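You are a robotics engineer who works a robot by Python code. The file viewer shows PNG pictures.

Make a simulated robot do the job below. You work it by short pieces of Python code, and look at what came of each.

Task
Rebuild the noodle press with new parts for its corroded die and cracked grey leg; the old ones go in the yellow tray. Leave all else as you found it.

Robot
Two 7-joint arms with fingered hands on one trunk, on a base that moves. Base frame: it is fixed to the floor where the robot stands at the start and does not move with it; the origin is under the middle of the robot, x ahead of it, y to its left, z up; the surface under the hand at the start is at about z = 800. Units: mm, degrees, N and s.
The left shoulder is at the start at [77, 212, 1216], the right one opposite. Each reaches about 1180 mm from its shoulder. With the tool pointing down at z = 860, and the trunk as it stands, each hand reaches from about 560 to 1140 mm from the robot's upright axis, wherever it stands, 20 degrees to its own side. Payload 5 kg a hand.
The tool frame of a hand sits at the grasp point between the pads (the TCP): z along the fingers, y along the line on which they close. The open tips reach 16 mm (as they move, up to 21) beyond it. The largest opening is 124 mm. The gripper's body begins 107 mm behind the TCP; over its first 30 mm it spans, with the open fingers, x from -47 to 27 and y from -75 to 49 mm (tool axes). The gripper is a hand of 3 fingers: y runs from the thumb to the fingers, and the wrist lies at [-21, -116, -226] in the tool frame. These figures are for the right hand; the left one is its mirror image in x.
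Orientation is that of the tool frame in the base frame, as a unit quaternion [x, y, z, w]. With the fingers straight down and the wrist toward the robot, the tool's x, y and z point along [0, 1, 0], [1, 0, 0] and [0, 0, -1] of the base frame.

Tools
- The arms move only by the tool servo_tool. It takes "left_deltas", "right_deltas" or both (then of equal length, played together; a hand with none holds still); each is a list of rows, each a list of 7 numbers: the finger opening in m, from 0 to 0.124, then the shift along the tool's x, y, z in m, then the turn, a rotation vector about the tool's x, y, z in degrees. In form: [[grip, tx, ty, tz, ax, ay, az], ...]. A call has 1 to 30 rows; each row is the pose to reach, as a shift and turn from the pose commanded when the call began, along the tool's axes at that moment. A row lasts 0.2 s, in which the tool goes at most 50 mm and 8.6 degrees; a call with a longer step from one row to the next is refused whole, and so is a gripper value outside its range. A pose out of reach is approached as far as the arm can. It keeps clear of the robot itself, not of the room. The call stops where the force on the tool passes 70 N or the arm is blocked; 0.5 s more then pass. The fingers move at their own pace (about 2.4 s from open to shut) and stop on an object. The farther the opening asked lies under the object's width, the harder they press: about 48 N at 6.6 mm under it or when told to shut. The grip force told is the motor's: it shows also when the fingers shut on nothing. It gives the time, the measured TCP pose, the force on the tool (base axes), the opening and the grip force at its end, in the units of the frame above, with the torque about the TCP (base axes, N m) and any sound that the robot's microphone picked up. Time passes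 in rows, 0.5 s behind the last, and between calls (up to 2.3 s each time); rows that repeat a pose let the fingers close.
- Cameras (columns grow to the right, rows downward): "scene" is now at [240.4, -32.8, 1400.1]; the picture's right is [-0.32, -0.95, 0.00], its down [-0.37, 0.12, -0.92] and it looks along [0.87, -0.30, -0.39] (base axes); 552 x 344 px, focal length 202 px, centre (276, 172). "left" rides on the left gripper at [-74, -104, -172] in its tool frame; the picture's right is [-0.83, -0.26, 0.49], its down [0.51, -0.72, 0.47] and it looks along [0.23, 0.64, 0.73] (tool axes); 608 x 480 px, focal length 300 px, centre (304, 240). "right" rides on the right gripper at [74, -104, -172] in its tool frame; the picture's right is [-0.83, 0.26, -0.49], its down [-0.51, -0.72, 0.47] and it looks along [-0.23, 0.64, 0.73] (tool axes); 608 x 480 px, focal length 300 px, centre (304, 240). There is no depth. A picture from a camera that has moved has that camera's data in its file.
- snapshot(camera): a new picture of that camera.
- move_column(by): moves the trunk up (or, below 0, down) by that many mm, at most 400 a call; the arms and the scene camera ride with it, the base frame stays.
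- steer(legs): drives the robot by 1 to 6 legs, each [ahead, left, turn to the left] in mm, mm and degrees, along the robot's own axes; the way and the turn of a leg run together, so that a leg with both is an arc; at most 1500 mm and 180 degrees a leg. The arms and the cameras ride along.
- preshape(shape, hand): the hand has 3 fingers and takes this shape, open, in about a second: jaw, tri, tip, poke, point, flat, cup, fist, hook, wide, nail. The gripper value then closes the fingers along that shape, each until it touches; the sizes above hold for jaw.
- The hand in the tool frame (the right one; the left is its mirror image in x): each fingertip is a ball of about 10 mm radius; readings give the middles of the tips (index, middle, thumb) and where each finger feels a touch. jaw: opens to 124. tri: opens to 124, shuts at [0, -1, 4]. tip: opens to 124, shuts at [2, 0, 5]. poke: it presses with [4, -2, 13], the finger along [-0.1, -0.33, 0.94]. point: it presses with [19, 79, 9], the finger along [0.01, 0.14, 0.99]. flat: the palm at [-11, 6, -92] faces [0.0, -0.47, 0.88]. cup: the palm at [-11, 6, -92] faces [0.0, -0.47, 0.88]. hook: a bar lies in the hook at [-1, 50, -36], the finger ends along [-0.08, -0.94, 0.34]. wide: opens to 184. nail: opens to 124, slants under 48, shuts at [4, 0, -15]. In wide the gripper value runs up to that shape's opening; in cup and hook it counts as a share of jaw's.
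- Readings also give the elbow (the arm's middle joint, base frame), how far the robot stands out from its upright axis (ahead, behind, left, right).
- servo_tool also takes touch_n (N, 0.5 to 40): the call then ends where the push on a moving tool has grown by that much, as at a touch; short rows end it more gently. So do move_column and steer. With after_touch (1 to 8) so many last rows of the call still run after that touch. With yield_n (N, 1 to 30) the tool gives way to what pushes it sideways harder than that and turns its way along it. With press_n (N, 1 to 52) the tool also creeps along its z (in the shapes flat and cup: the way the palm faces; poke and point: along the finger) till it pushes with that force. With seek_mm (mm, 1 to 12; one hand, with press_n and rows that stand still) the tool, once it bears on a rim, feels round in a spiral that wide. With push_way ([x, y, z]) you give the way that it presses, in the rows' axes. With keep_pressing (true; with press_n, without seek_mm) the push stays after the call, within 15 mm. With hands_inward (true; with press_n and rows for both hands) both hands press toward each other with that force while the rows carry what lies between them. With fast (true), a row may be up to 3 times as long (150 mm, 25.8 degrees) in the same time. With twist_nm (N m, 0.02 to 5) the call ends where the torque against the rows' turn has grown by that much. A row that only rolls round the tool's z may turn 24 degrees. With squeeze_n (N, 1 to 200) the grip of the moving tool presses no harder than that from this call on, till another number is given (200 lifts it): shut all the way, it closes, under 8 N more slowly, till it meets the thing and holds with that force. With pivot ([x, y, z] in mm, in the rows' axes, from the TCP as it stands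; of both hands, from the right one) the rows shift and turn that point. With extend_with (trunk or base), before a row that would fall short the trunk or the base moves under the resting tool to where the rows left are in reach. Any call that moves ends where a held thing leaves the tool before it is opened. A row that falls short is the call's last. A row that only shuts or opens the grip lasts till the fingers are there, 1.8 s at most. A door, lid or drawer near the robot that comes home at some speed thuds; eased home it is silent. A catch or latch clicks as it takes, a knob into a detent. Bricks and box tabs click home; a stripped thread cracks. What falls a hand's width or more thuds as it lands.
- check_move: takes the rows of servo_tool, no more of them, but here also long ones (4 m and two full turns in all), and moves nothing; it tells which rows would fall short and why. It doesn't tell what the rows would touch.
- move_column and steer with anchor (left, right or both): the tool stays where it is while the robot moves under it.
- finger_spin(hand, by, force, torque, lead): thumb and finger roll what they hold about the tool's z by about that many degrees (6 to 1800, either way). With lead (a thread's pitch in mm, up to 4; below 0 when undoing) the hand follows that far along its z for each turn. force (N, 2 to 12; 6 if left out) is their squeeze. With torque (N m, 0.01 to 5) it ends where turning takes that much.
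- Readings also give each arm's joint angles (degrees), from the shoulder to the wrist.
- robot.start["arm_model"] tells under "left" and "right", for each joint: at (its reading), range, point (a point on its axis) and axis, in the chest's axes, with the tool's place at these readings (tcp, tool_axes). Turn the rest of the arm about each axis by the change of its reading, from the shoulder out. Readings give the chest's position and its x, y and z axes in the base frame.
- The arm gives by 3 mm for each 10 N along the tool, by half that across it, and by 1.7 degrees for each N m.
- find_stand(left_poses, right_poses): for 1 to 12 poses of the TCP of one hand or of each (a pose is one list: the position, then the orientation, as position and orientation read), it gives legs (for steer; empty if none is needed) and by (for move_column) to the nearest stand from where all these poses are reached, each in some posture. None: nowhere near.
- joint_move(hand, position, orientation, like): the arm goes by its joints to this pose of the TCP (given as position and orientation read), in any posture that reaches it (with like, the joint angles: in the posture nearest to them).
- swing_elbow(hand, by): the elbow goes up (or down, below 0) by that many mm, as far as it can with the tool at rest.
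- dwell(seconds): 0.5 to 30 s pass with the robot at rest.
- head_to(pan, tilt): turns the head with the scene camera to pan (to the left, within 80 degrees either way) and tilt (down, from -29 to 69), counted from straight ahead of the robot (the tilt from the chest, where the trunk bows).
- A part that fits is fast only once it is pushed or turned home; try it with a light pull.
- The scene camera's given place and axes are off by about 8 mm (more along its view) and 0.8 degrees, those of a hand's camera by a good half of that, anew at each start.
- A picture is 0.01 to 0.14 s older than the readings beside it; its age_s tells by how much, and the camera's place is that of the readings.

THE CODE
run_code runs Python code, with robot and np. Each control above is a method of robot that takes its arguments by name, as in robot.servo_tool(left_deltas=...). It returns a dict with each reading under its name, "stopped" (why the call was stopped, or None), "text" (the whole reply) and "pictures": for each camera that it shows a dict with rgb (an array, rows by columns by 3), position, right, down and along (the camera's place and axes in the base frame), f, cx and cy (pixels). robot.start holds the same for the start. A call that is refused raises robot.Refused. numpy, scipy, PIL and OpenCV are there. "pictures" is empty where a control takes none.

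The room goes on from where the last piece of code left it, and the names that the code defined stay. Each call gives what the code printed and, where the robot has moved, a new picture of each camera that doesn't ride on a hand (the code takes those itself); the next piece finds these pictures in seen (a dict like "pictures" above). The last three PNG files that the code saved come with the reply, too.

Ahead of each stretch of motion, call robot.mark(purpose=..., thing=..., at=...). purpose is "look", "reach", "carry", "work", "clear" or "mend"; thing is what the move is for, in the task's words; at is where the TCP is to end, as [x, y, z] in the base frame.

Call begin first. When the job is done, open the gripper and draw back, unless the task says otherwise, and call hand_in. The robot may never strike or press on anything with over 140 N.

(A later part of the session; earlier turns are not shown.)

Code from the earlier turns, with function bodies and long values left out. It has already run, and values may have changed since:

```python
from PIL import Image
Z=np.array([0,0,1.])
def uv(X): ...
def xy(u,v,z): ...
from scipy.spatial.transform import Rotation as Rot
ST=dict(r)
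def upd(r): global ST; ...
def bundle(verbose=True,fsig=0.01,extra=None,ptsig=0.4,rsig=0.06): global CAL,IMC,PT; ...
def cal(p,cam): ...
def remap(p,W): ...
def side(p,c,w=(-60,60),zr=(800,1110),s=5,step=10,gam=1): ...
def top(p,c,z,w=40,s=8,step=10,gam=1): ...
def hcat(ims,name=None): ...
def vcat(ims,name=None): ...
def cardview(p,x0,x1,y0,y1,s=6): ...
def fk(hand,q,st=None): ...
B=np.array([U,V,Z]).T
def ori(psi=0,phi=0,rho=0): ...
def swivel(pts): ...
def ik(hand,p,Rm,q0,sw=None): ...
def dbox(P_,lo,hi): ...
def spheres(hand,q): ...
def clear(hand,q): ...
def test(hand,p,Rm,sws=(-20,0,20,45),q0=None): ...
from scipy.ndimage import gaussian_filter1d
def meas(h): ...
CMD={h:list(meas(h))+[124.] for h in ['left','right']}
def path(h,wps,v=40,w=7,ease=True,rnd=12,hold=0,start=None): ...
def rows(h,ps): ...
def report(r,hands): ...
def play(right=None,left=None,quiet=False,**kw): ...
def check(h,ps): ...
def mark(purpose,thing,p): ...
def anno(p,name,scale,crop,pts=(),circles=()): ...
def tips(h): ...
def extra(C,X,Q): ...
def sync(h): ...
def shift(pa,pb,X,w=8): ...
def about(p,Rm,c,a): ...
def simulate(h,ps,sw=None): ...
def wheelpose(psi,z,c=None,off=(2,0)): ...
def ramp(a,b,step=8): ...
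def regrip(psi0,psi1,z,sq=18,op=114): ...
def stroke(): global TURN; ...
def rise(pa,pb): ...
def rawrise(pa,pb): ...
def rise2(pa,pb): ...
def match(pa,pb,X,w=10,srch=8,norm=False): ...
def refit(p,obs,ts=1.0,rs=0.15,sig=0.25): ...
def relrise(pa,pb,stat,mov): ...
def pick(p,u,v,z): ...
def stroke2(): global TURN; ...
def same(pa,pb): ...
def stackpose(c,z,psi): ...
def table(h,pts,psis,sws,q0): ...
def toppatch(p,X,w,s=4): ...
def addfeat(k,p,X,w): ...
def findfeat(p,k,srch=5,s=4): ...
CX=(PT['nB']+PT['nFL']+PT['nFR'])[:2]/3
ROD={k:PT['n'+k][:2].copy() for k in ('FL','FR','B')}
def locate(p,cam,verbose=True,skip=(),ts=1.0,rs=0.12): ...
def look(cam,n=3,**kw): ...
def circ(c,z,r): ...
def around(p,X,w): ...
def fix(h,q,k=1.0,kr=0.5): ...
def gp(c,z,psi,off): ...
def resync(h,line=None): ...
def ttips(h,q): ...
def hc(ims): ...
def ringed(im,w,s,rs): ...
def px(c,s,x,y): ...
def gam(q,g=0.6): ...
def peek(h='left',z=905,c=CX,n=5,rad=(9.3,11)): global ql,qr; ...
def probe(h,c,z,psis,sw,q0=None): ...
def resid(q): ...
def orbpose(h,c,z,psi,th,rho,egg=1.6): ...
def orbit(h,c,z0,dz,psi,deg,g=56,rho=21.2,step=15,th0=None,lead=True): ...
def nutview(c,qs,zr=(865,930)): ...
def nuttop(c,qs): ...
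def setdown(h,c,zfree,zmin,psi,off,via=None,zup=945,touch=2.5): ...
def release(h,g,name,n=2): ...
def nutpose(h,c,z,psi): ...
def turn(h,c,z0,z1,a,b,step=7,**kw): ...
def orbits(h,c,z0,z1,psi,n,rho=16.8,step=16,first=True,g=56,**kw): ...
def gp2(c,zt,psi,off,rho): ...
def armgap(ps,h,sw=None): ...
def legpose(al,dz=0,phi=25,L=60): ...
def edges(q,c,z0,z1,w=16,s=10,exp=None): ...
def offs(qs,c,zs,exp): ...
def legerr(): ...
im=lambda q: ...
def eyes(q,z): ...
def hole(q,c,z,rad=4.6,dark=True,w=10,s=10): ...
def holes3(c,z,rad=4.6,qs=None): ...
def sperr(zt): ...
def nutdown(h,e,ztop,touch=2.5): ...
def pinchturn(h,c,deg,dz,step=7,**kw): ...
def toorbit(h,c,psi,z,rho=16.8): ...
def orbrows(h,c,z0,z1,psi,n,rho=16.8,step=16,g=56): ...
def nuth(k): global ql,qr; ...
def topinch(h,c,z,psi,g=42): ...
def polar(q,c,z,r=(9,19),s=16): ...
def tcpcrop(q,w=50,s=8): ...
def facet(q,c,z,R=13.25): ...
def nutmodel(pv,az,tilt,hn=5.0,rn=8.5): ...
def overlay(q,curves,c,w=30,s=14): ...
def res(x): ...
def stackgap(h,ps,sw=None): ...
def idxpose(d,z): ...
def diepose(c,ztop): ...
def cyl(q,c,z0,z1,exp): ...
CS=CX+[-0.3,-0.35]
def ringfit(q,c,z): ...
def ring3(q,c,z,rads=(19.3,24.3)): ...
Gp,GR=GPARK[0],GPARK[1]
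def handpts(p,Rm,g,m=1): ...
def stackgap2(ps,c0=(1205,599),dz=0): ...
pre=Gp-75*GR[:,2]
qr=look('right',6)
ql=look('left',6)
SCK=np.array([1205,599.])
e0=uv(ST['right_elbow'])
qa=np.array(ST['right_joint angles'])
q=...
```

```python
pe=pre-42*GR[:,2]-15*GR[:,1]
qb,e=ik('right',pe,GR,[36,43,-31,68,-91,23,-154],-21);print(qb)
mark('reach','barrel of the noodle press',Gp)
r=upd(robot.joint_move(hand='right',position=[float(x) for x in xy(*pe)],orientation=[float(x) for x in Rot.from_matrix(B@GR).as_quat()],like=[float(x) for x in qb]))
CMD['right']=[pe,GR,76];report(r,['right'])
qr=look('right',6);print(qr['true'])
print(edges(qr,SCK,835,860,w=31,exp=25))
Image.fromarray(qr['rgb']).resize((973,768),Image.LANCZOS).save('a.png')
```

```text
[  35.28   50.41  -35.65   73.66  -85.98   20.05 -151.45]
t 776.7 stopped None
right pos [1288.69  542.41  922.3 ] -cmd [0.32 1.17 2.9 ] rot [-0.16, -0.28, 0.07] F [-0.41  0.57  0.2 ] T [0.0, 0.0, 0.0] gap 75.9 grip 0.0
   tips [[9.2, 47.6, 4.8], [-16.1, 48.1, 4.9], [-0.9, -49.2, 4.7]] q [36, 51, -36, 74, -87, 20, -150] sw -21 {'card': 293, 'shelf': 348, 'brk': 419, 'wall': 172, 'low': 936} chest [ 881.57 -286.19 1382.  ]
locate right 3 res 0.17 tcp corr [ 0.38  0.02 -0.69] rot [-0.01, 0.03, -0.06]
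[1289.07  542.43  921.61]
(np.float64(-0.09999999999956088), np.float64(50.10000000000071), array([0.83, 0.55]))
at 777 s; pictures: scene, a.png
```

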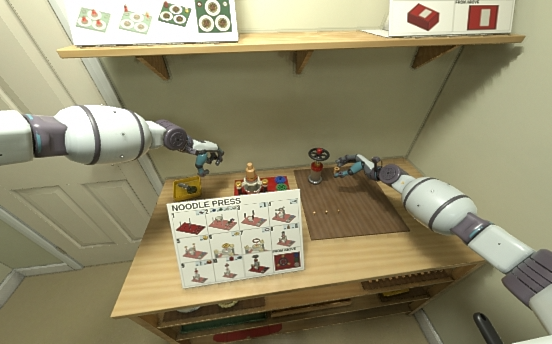

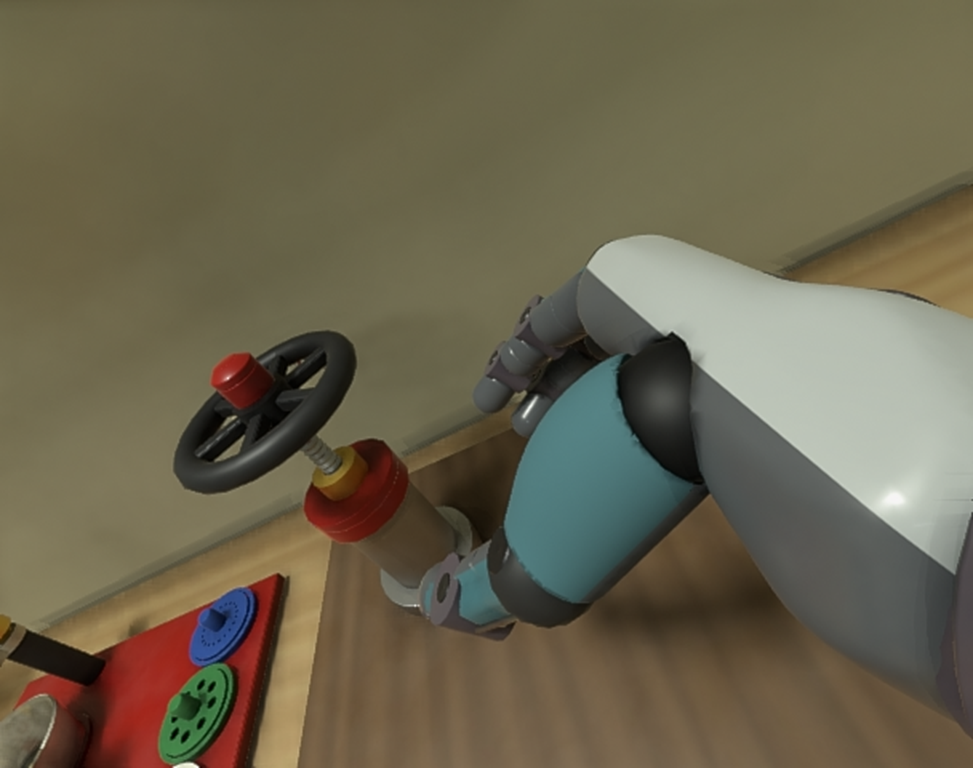

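```python
fix('right',qr,0.5);Gt=np.array([1207.8,598.3,857.6])
ps=path('right',[(Gt-70*GR[:,2],GR,76,18),(Gt-25*GR[:,2],GR,74,14)],rnd=6);simulate('right',ps)
r=play(right=ps,quiet=True)
assert not r['stopped']
r=play(right=path('right',[(Gt,GR,68,5)],rnd=0),touch_n=3)
qr=look('right',6);ql=look('left',6);T=ttips('right',qr);print(qr['true'],T)
print(edges(qr,SCK,895,905,w=36,exp=29.8),edges(ql,SCK,815,822,w=42,exp=36))
hcat([Image.fromarray(qr['rgb']).resize((973,768),Image.LANCZOS),anno(gam(ql),None,7,around(ql,(*SCK,830),55))],'a.png')
```

```text
right n 8 worst {'card': 259, 'shelf': 353, 'brk': 408, 'wall': 127, 'low': 884} ikerr 0.0 qend [  43.   43.  -46.   64.  -81.   15. -156.]
t 781.2 stopped None
  > right joints allow a turn about the tool's z of: [0.0, 0.0]
right pos [1207.98  598.25  859.7 ] -cmd [ 0.18 -0.05  2.1 ] rot [0.48, 0.13, 0.13] F [ 0.01 -0.36 -0.2 ] T [0.01, 0.01, -0.02] gap 68.7 grip 0.0
   tips [[8.4, 44.4, 5.5], [-16.1, 43.5, 5.3], [0.1, -44.5, 4.7]] q [41, 38, -38, 62, -88, 18, -157] sw -30 {'card': 245, 'shelf': 400, 'brk': 406, 'wall': 116, 'low': 873} chest [ 881.59 -286.05 1382.  ]
locate right 2 res 0.08 tcp corr [0.4  0.88 0.05] rot [0.04, 0.04, 0.02]
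locate left 4 res 0.12 tcp corr [0.56 0.35 0.7 ] rot [0.13, 0.0, 0.0]
[1208.38  599.12  859.75] [array([1220.33,  642.81,  864.3 ]), array([1231.61,  636.24,  843.55]), array([1184.66,  561.28,  857.08])]
(np.float64(5.115907697472721e-13), np.float64(61.30000000000087), array([0.94, 0.34])) (np.float64(1.5000000000006182), np.float64(72.10000000000103), array([ 0.35, -0.94]))
at 781 s; pictures: scene, a.png
```

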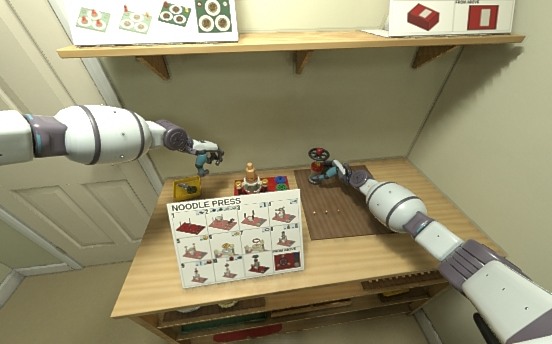

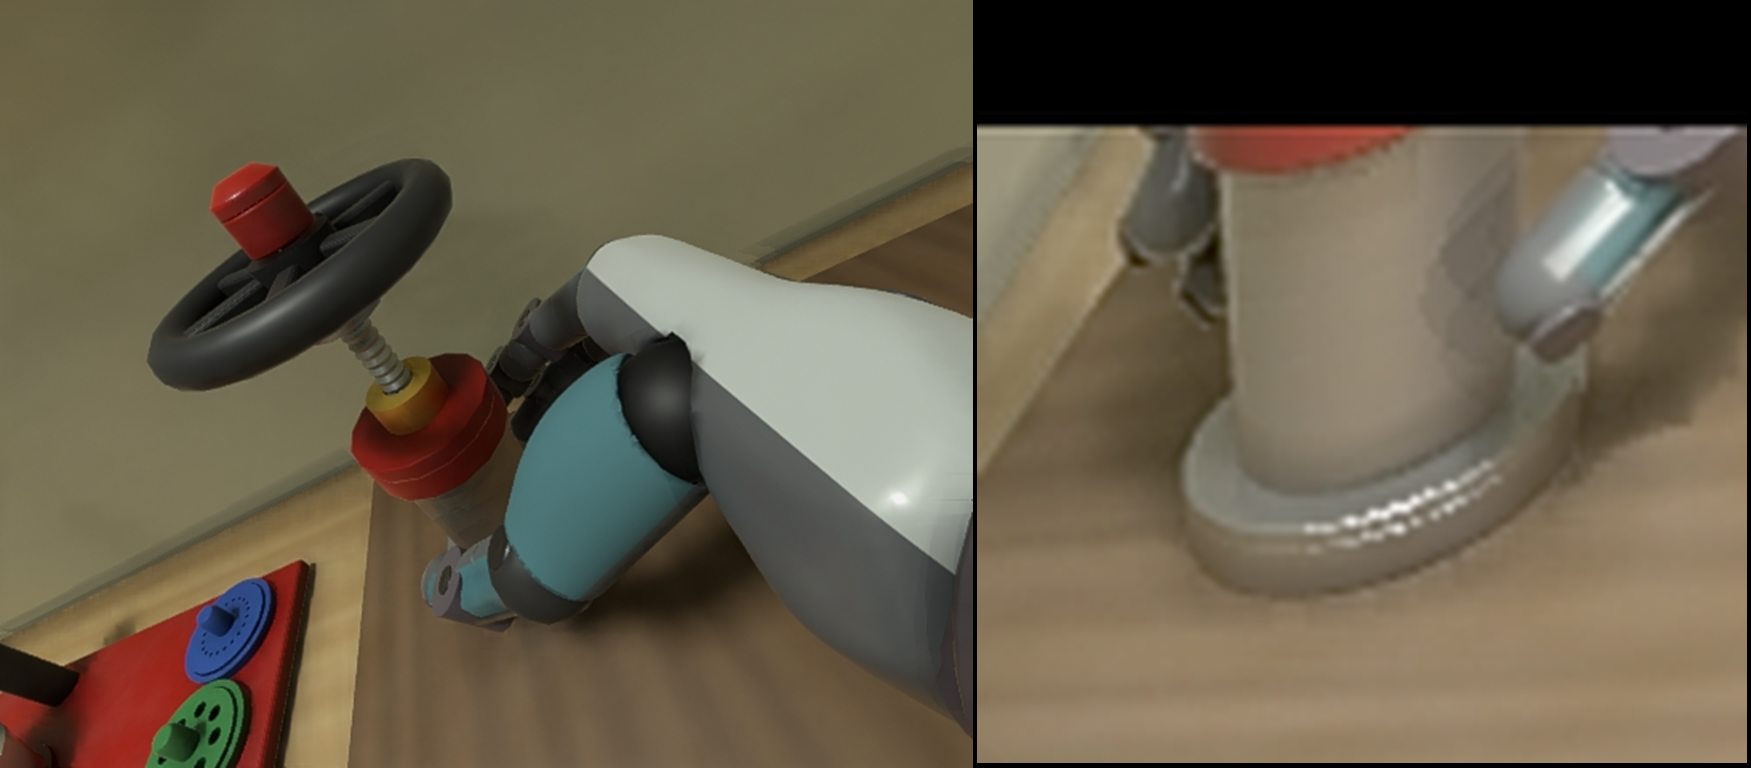

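```python
p=CMD['right'][0]-1.4*GR[:,1]+[0,0,-0.8]
r=play(right=[(p,GR,64),(p,GR,0),(p,GR,0)],squeeze_n=28)
qG=look('right',5);assert all(t is not None for t in ST['right_touch'])
mark('carry','barrel of the noodle press',stackpose(CX,955,4)[0])
r=play(right=path('right',[(p+[0,0,22],GR,0,7)],rnd=0))
qr=look('right',5);ql=look('left',5)
def axis(q,c,zs):
    return [(round(z[0]),round(edges(q,c,z[0],z[1],w=z[2]+6,exp=z[2])[0],1)) for z in zs]
dz=qr['true'][2]-qG['true'][2];print(qG['true'],qr['true'])
print(axis(qG,SCK,[(895,905,29.8),(935,945,5.5),(988,997,11)]),axis(qr,SCK,[(895+dz,905+dz,29.8),(935+dz,945+dz,5.5),(988+dz,997+dz,11)]))
hcat([anno(gam(q),None,3,(80,80,380,380)) for q in (qG,qr)],'a.png')
```

```text
t 783.0 stopped None
  > left_mean force: [-0.37, -0.1, 0.07]
  > right_mean force: [0.15, 1.17, -0.22]
  > right_touch: [[8.2, 24.3, 3.1], [-15.7, 22.3, 5.3], [0.3, -25.0, 3.2]]
  > right joints allow a turn about the tool's z of: [0.0, 0.0]
right pos [1205.35  598.82  858.7 ] -cmd [-1.81  1.77  1.9 ] rot [0.22, 0.17, 0.08] F [-0.8   1.28 -0.5 ] T [-0.02, -0.02, -0.02] gap 41.6 grip 28.2
   tips [[8.8, 30.2, 4.8], [-15.0, 30.4, 5.2], [-0.3, -31.7, 3.2]] q [41, 38, -38, 62, -88, 18, -157] sw -30 {'card': 244, 'shelf': 402, 'brk': 407, 'wall': 117, 'low': 872} chest [ 881.59 -286.05 1381.9 ]
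locate right 2 res 0.31 tcp corr [-1.1  -0.44 -0.1 ] rot [-0.06, -0.07, -0.02]
t 784.6 stopped None
  > right_touch: [[8.0, 23.0, 2.8], [-16.8, 22.5, 5.0], [-0.5, -25.8, 2.8]]
  > right joints allow a turn about the tool's z of: [0.0, 0.0]
right pos [1205.72  597.97  882.  ] -cmd [-1.45  0.92  3.2 ] rot [0.22, 0.17, 0.08] F [ 0.46  0.21 -9.5 ] T [-0.03, 0.0, 0.01] gap 40.3 grip 28.0
   tips [[8.8, 30.2, 4.8], [-16.3, 29.9, 5.8], [-0.4, -33.7, 3.1]] q [42, 40, -40, 65, -92, 18, -150] sw -27 {'card': 247, 'shelf': 380, 'brk': 390, 'wall': 117, 'low': 893} chest [ 881.68 -285.49 1381.8 ]
locate right 2 res 0.09 tcp corr [ 0.35  0.73 -0.19] rot [0.03, 0.03, -0.0]
locate left 4 res 0.09 tcp corr [0.59 0.36 0.64] rot [0.11, -0.0, -0.01]
[1204.25  598.38  858.6 ] [1206.07  598.7   881.81]
[(895, np.float64(0.4)), (935, np.float64(0.4)), (988, np.float64(0.6))] [(918, np.float64(0.8)), (958, np.float64(0.8)), (1011, np.float64(1.1))]
at 785 s; pictures: scene, a.png
```

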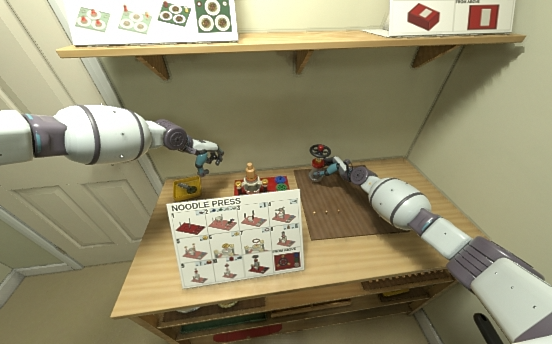

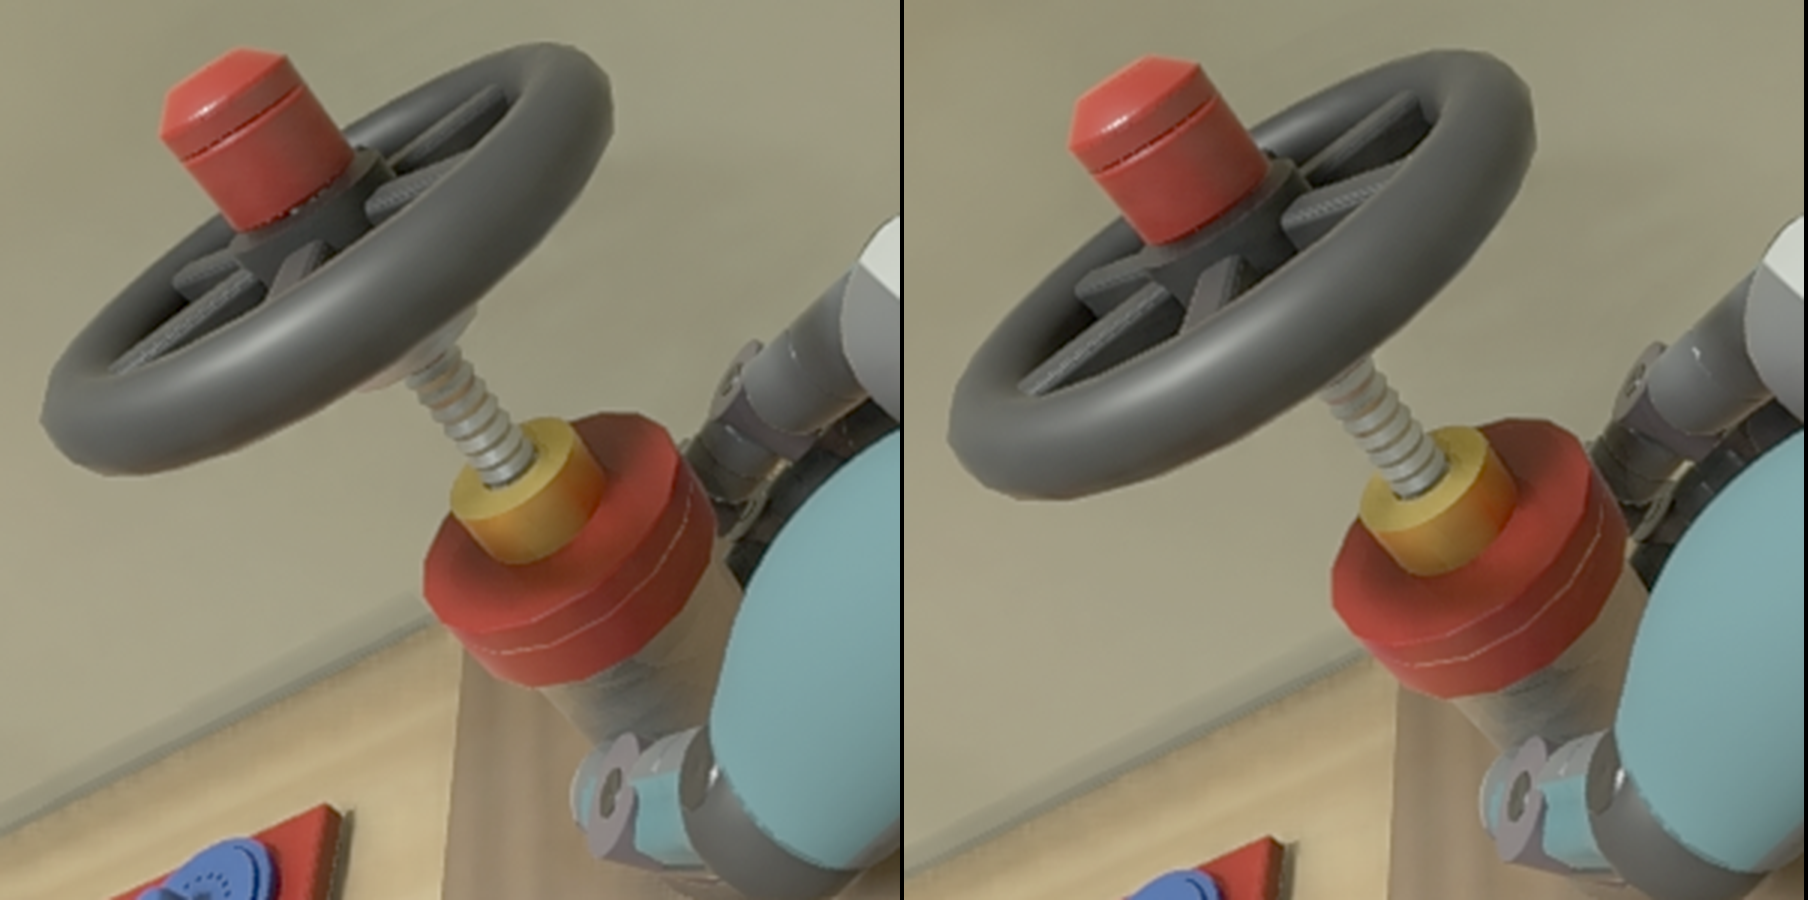

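```python
p0,_,_=CMD['right'];AX=np.array([1205.5,598.7]);offv=qr['true'][:2]-AX
def spose(c,z,psi):
    Q=Rot.from_euler('z',psi+27,degrees=True).as_matrix();return np.r_[np.array(c)+(Q@np.r_[offv,0])[:2],z],Q@GR
wp=[spose((1195,597),965,-25)+(0,22),spose((1090,585),1055,-13)+(0,32),spose((905,567),1066,3)+(0,32),spose(CS,1060,4)+(0,14),spose(CS,1047,4)+(0,8)]
ps=path('right',wp,rnd=9,w=5)
for sw in (-27,-40): simulate('right',ps,sw=sw)
g=armgap(ps,'right');print(np.array([p[0] for p in ps]).round()[::2]);assert g>20
r=play(right=ps)
qr=look('right',6);ql=look('left',6);print(qr['true'])
hcat([Image.fromarray(ql['rgb']).resize((973,768),Image.LANCZOS),Image.fromarray(qr['rgb']).resize((973,768),Image.LANCZOS)],'a.png')
hcat([side(q,CX,w=(-60,60),zr=(880,1200),s=4,step=10,gam=.8) for q in (ql,qr)],'b.png')
```

```text
right n 20 worst {'card': 85, 'shelf': 195, 'brk': 216, 'wall': 102, 'low': 900} ikerr 0.0 qend [  61.   32.  -58.   77.  -93.   32. -143.]
right n 20 worst {'card': 65, 'shelf': 195, 'brk': 216, 'wall': 102, 'low': 900} ikerr 0.0 qend [  54.   27.  -44.   77. -101.   40. -144.]
gap to other arm 172
[[1206.  597.  887.]
 [1201.  597.  926.]
 [1189.  596.  968.]
 [1145.  591. 1009.]
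 [1097.  586. 1048.]
 [1038.  580. 1058.]
 [ 976.  574. 1062.]
 [ 916.  568. 1065.]
 [ 883.  565. 1061.]
 [ 875.  564. 1050.]]
t 789.5 stopped None
  > right_touch: [[6.8, 24.0, 2.4], [-15.7, 23.1, 5.6], [-0.5, -25.4, 3.1]]
  > right joints allow a turn about the tool's z of: [130.0, -10.0]
right pos [ 874.86  562.66 1049.8 ] -cmd [-0.5  -1.12  2.8 ] rot [0.23, 0.23, -0.23] F [ 0.23 -0.32 -8.6 ] T [0.02, -0.01, 0.0] gap 40.2 grip 27.9
   tips [[9.8, 29.0, 4.5], [-15.4, 29.6, 4.0], [0.3, -32.9, 3.0]] q [56, 30, -50, 78, -99, 37, -143] sw -35 {'card': 74, 'shelf': 212, 'brk': 242, 'wall': 106, 'low': 1039} chest [ 881.39 -285.95 1382.  ]
locate right 2 res 0.19 tcp corr [-0.52 -0.96 -0.76] rot [-0.06, -0.04, 0.04]
locate left 3 res 0.05 tcp corr [-0.33  0.82  0.28] rot [0.01, -0.07, -0.01]
[ 874.34  561.7  1049.04]
at 790 s; pictures: scene, a.png, b.png
```

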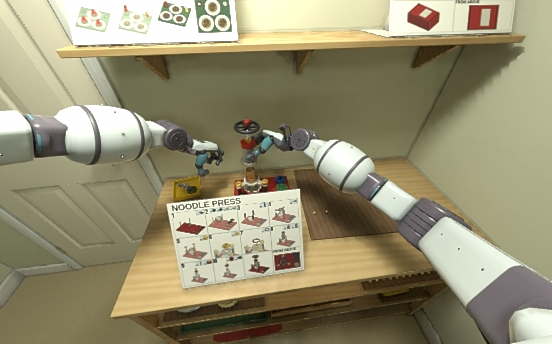

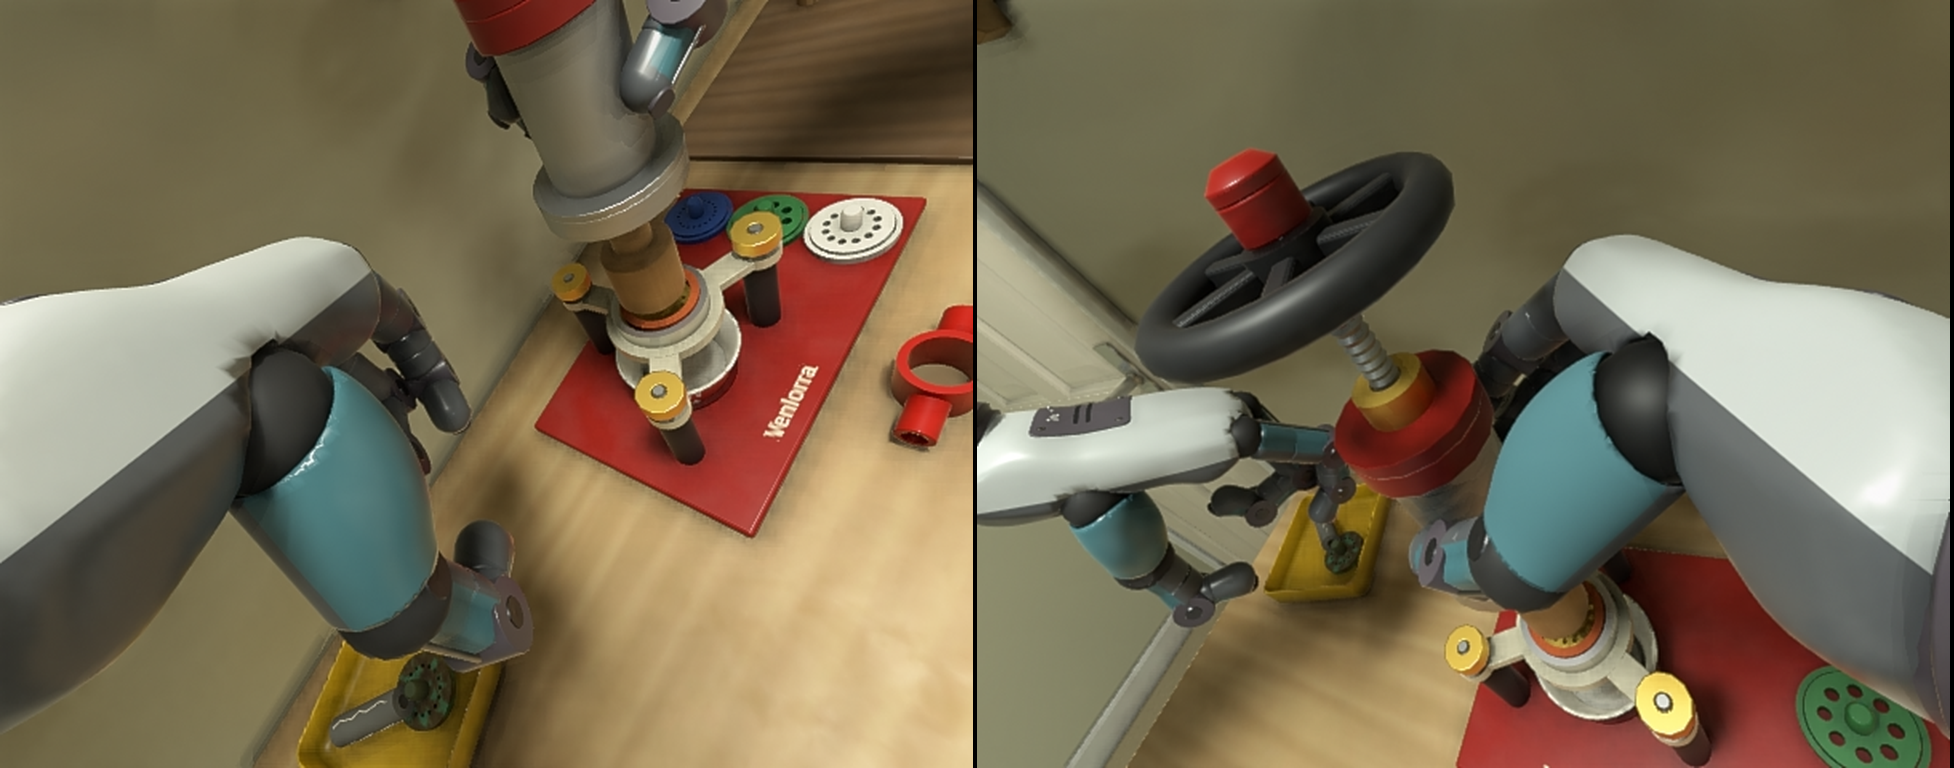

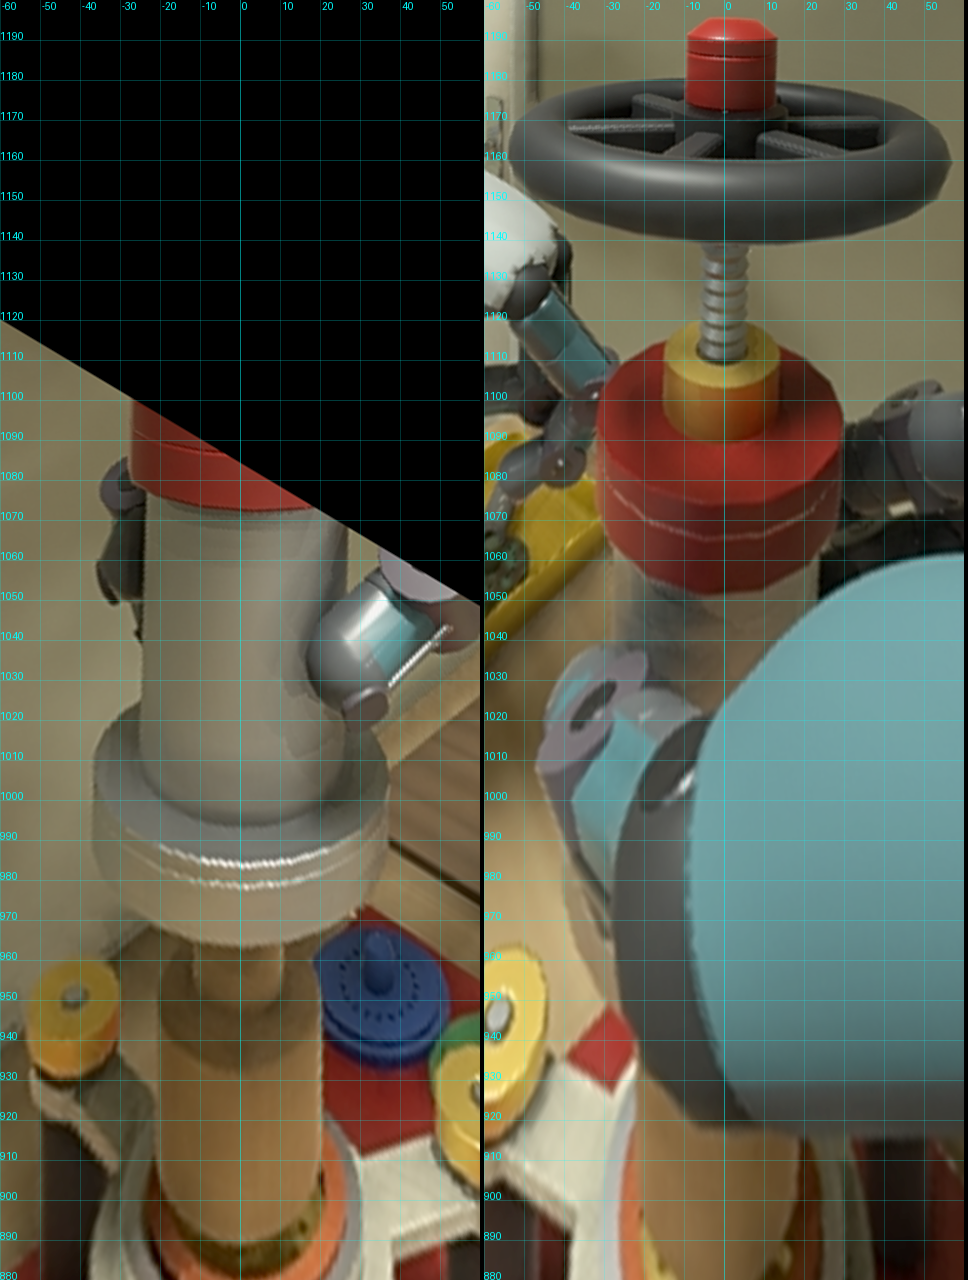

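```python
def edge1(q,c,z0,z1,x,w=3,s=10):
    c3=xy(c[0],c[1],0);d=c3-np.array(q['position']);d[2]=0;d/=np.linalg.norm(d);rt=np.array([d[1],-d[0],0])
    a=np.arange(x-w-2,x+w+2,1/s)+.5/s;z=np.arange(z0,z1,.5);im=remap(q,c3+a[None,:,None]*rt+z[:,None,None]*Z).astype(float).mean(0)
    g=np.linalg.norm(gaussian_filter1d(im,3,axis=0,order=1),axis=1);m=np.abs(a-x)<w;return round(a[m][g[m].argmax()],1)
def rv(q,c): 
    d=np.array(c)-uv(q['position'])[:2];d/=np.linalg.norm(d);return np.array([d[1],-d[0]])
print(uv(ql['position']),uv(qr['position']),rv(ql,CX),rv(qr,CX))
print('L flange',edges(ql,CX,992,1002,w=43,exp=37)[:2],'barrel',edges(ql,CX,1008,1018,w=31,exp=25.2)[:2],edges(ql,CX,1055,1065,w=31,exp=25.2)[:2],'plunger',edges(ql,CX,915,940,w=26,exp=20.4)[:2],'seat',edges(ql,CX,893,900,w=36,exp=30.3)[:2])
print('R knob',edges(qr,CX,1176,1186,w=17,exp=11.2)[:2],'spindle',edges(qr,CX,1115,1135,w=12,exp=5.5)[:2],'brass',edges(qr,CX,1098,1108,w=20,exp=14.4)[:2],'lid',edges(qr,CX,1080,1090,w=37,exp=30.6)[:2],'barrel',[edge1(qr,CX,1043,1050,x) for x in (-28,23)],'plunger',edges(qr,CX,900,912,w=27,exp=20.4)[:2])
print('FL,FR in R',hole(qr,ROD['FL'],905.5,4.1),hole(qr,ROD['FR'],905.5,4.1),'in L',hole(ql,ROD['FL'],905.5,4.1),hole(ql,ROD['FR'],905.5,4.1))
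hcat([side(q,CX,w=(-45,45),zr=(860,1010),s=7,step=5,gam=.8) for q in (ql,qr)],'b.png')
```

```text
[ 714.6   417.89 1154.75] [ 992.74  461.98 1201.45] [ 0.67 -0.74] [0.65 0.76]
L flange (np.float64(0.20000000000061036), np.float64(74.10000000000105)) barrel (np.float64(0.45000000000044693), np.float64(51.000000000000725)) (np.float64(1.5500000000004626), np.float64(50.80000000000072)) plunger (np.float64(0.1500000000003716), np.float64(40.80000000000058)) seat (np.float64(0.15000000000051017), np.float64(60.80000000000086))
R knob (np.float64(1.9500000000002693), np.float64(22.200000000000315)) spindle (np.float64(0.9999999999999547), np.float64(9.499999999999968)) brass (np.float64(-0.7999999999997272), np.float64(28.90000000000041)) lid (np.float64(-0.9999999999994849), np.float64(61.50000000000088)) barrel [np.float64(-27.1), np.float64(22.2)] plunger (np.float64(-1.3999999999996362), np.float64(39.700000000000564))
FL,FR in R [1.  0.5] [ 0.8 -0.5] in L [-0.6  0.2] [-0.5  0.4]
at 790 s; pictures: b.png
```

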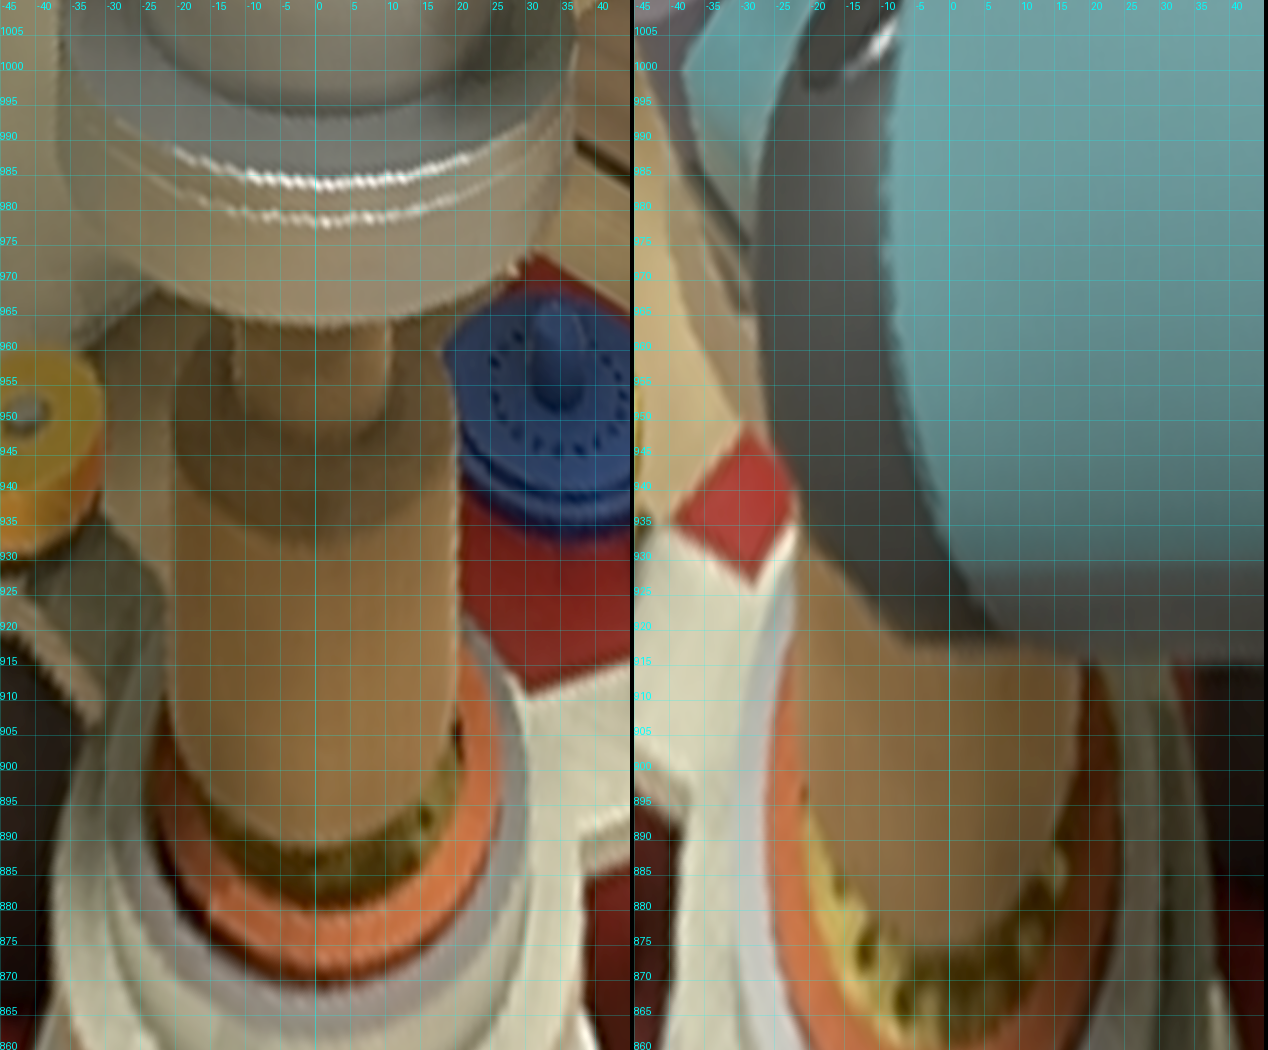

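```python
def tiltmove(h,piv,tilt,shift):
    p0,R0,_=CMD[h];Q=Rot.from_rotvec(np.radians([tilt[1],-tilt[0],0])).as_matrix();piv=np.array(piv,float)
    return piv+Q@(p0-piv)+np.r_[shift,0],Q@R0
p1,R1=tiltmove('right',(CX[0]-2,CX[1]-3,1003),(2.0,0.45),(1.4,2.2))
ps=path('right',[(p1-[0,0,12],R1,0,4),(p1-[0,0,40],R1,0,5)],rnd=3,w=.8)
r=play(right=ps,touch_n=3)
def stackerr():
    global ql,qr
    qr=look('right',6);ql=look('left',6);d=qr['true'][2]-1049.0;print('true',qr['true'])
    L=[(997+d,edges(ql,CX,992+d,1002+d,w=43,exp=37)[0]),(1013+d,edges(ql,CX,1008+d,1018+d,w=31,exp=25.2)[0]),(1060+d,edges(ql,CX,1055+d,1065+d,w=31,exp=25.2)[0])]
    if d<-30: L.append((1088+d,edges(ql,CX,1083+d,1093+d,w=36,exp=30.4)[0]))
    R_=[(1181+d,edges(qr,CX,1176+d,1186+d,w=17,exp=11.2)[0]),(1103+d,edges(qr,CX,1098+d,1108+d,w=20,exp=14.4)[0]),(1085+d,edges(qr,CX,1080+d,1090+d,w=37,exp=30.6)[0])]
    print('L',np.round(L,2).tolist(),'R',np.round(R_,2).tolist())
    a=np.polyfit(*np.array(L).T,1);b=np.polyfit(*np.array(R_).T,1);M=np.array([rv(ql,CX),rv(qr,CX)])
    tilt=np.degrees(np.linalg.solve(M,[a[0],b[0]]));bot=np.linalg.solve(M,[np.polyval(a,1000+d),np.polyval(b,1000+d)])
    print('tilt',tilt,'collar',bot,'bottom z %.1f'%(995+d),'| nuts R',hole(qr,ROD['FL'],905.5,4.1),hole(qr,ROD['FR'],905.5,4.1),'L',hole(ql,ROD['FL'],905.5,4.1),hole(ql,ROD['FR'],905.5,4.1))
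    hcat([side(q,CX,w=(-55,55),zr=(860,1200+d),s=4,step=10,gam=.8) for q in (ql,qr)],'b.png');return tilt,bot
tilt,bot=stackerr()
anno(gam(ql),None,6,around(ql,(*CX,940),80)).save('a.png')
```

```text
t 792.1 stopped None
  > right_touch: [[6.4, 24.0, 2.0], [-15.7, 22.8, 4.5], [0.4, -25.1, 3.2]]
  > right joints allow a turn about the tool's z of: [130.0, -10.0]
right pos [ 875.84  564.72 1009.7 ] -cmd [ 0.62 -0.91  2.63] rot [0.47, 0.35, 0.05] F [-0.56  0.09 -8.4 ] T [0.0, -0.04, 0.01] gap 40.2 grip 28.0
   tips [[9.8, 29.0, 4.5], [-15.4, 29.6, 4.0], [0.3, -32.9, 3.0]] q [55, 28, -50, 75, -98, 35, -147] sw -34 {'card': 61, 'shelf': 248, 'brk': 268, 'wall': 103, 'low': 1024} chest [ 881.34 -285.87 1382.  ]
locate right 2 res 0.24 tcp corr [-0.26 -0.51 -0.67] rot [-0.04, -0.03, 0.01]
locate left 3 res 0.06 tcp corr [-0.32  0.85  0.33] rot [0.01, -0.07, -0.01]
true [ 875.57  564.22 1009.03]
L [[957.03, -0.55], [973.03, -1.0], [1020.03, -0.3], [1048.03, -0.2]] R [[1141.03, -1.45], [1063.03, -1.35], [1045.03, -1.35]]
tilt [ 0.23 -0.29] collar [-1.5  -0.33] bottom z 955.0 | nuts R [0.3 0.1] [ 0.5 -0.7] L [-0.6  0.4] [-0.3  0. ]
at 792 s; pictures: scene, b.png, a.png
```

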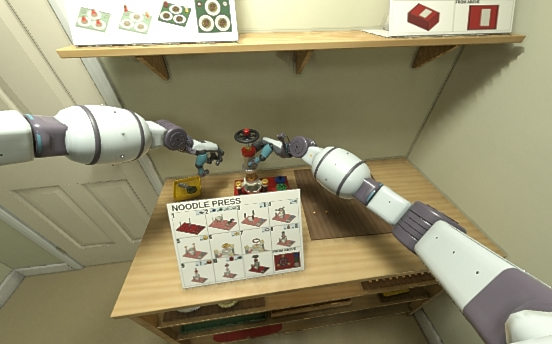

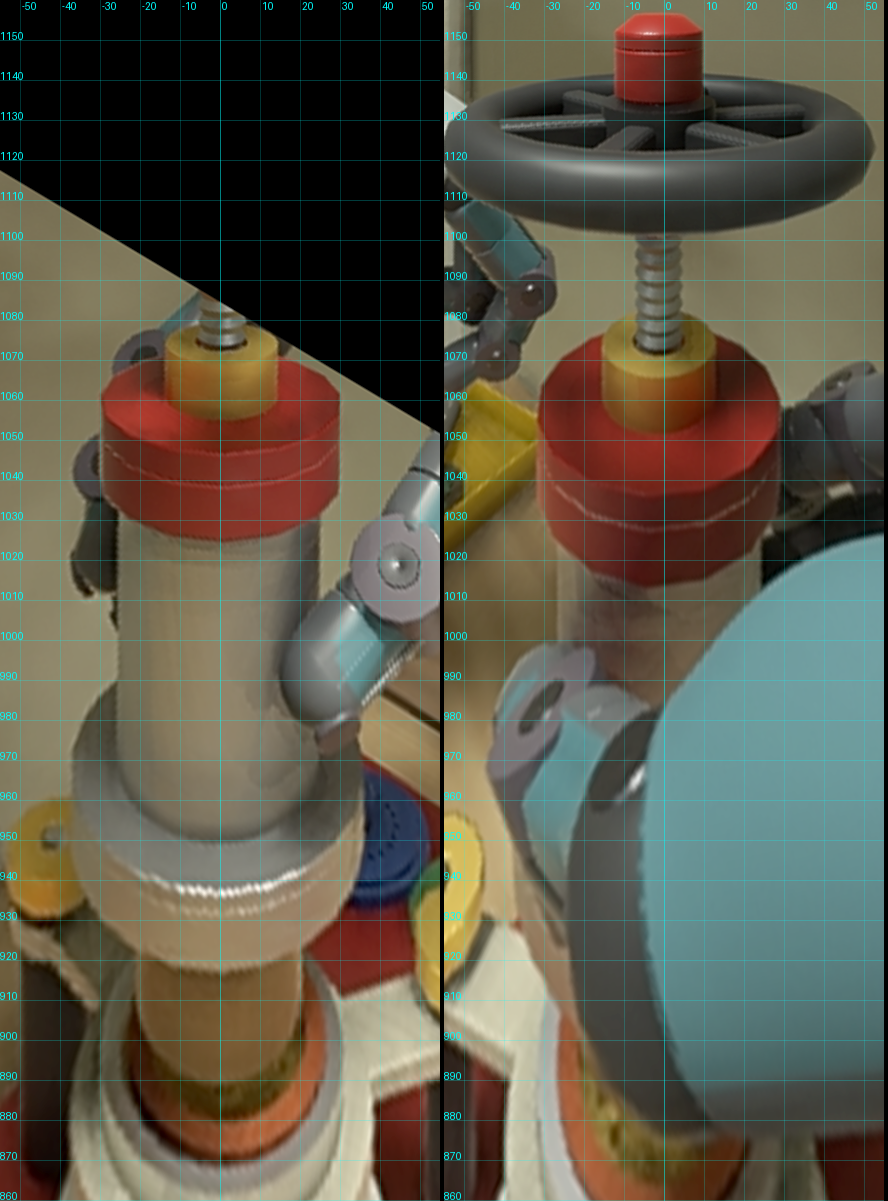

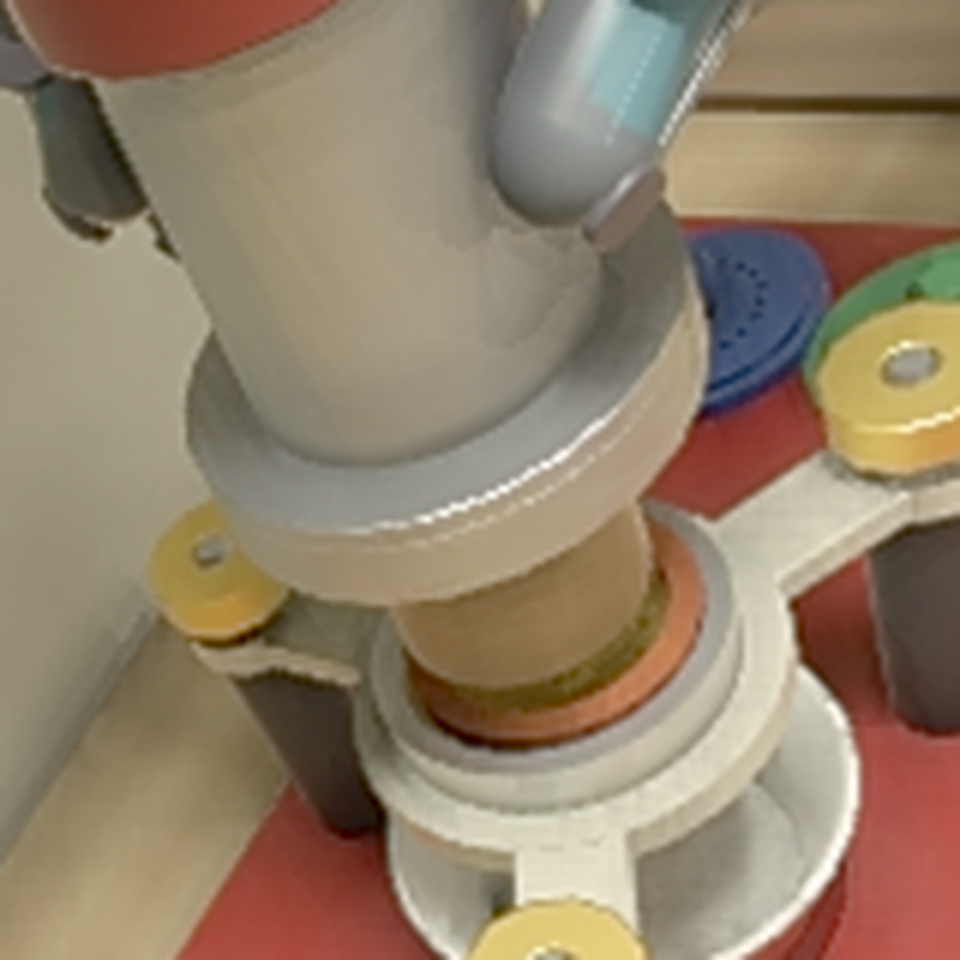

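```python
p0,R0,_=CMD['right'];p=p0+[0.7,0.1,0]
r=play(right=path('right',[(p-[0,0,8],R0,0,3),(p-[0,0,22],R0,0,2.5),(p-[0,0,46],R0,0,4)],rnd=3),touch_n=3)
if r['stopped']: resync('right')
tilt,bot=stackerr()
anno(gam(ql),None,8,around(ql,(*CX,915),60)).save('a.png')
```

```text
t 794.8 stopped stopped in row 11 (right hand): the force on the tool changed by as much as was asked; the commanded pose now lies on the row's line, as far along as the tool got
  > right_touch: [[6.6, 23.5, 3.2], [-15.7, 20.9, 5.2], [0.9, -25.5, 2.7]]
  > right joints allow a turn about the tool's z of: [130.0, -10.0]
  > stopped in row 11 (right hand): the force on the tool changed by as much as was asked; the commanded pose now lies on the row's line, as far along as the tool got
right pos [875.04 566.   989.  ] -cmd [-0.88  0.26 27.93] rot [0.33, 0.3, 0.0] F [-0.84  1.   -7.1 ] T [-0.04, 0.03, 0.02] gap 40.1 grip 27.8
   tips [[9.8, 29.0, 4.5], [-15.7, 29.4, 4.2], [1.3, -33.2, 2.7]] q [54, 28, -50, 73, -97, 35, -150] sw -35 {'card': 55, 'shelf': 267, 'brk': 282, 'wall': 103, 'low': 1006} chest [ 881.36 -286.59 1382.1 ]
locate right 2 res 0.22 tcp corr [-0.05 -0.77 -0.78] rot [-0.04, 0.0, 0.03]
locate left 3 res 0.05 tcp corr [-0.33  0.85  0.32] rot [0.01, -0.07, -0.01]
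true [874.99 565.23 988.22]
L [[936.22, -2.05], [952.22, -2.05], [999.22, -0.45], [1027.22, 0.3]] R [[1120.22, -1.75], [1042.22, -0.55], [1024.22, 2.55]]
tilt [-0.34 -2.46] collar [1.73 4.49] bottom z 934.2 | nuts R [-0.1  0.4] [ 0.4 -0.6] L [-0.6  0.3] [ 0.  -0.1]
at 795 s; pictures: scene, b.png, a.png
```

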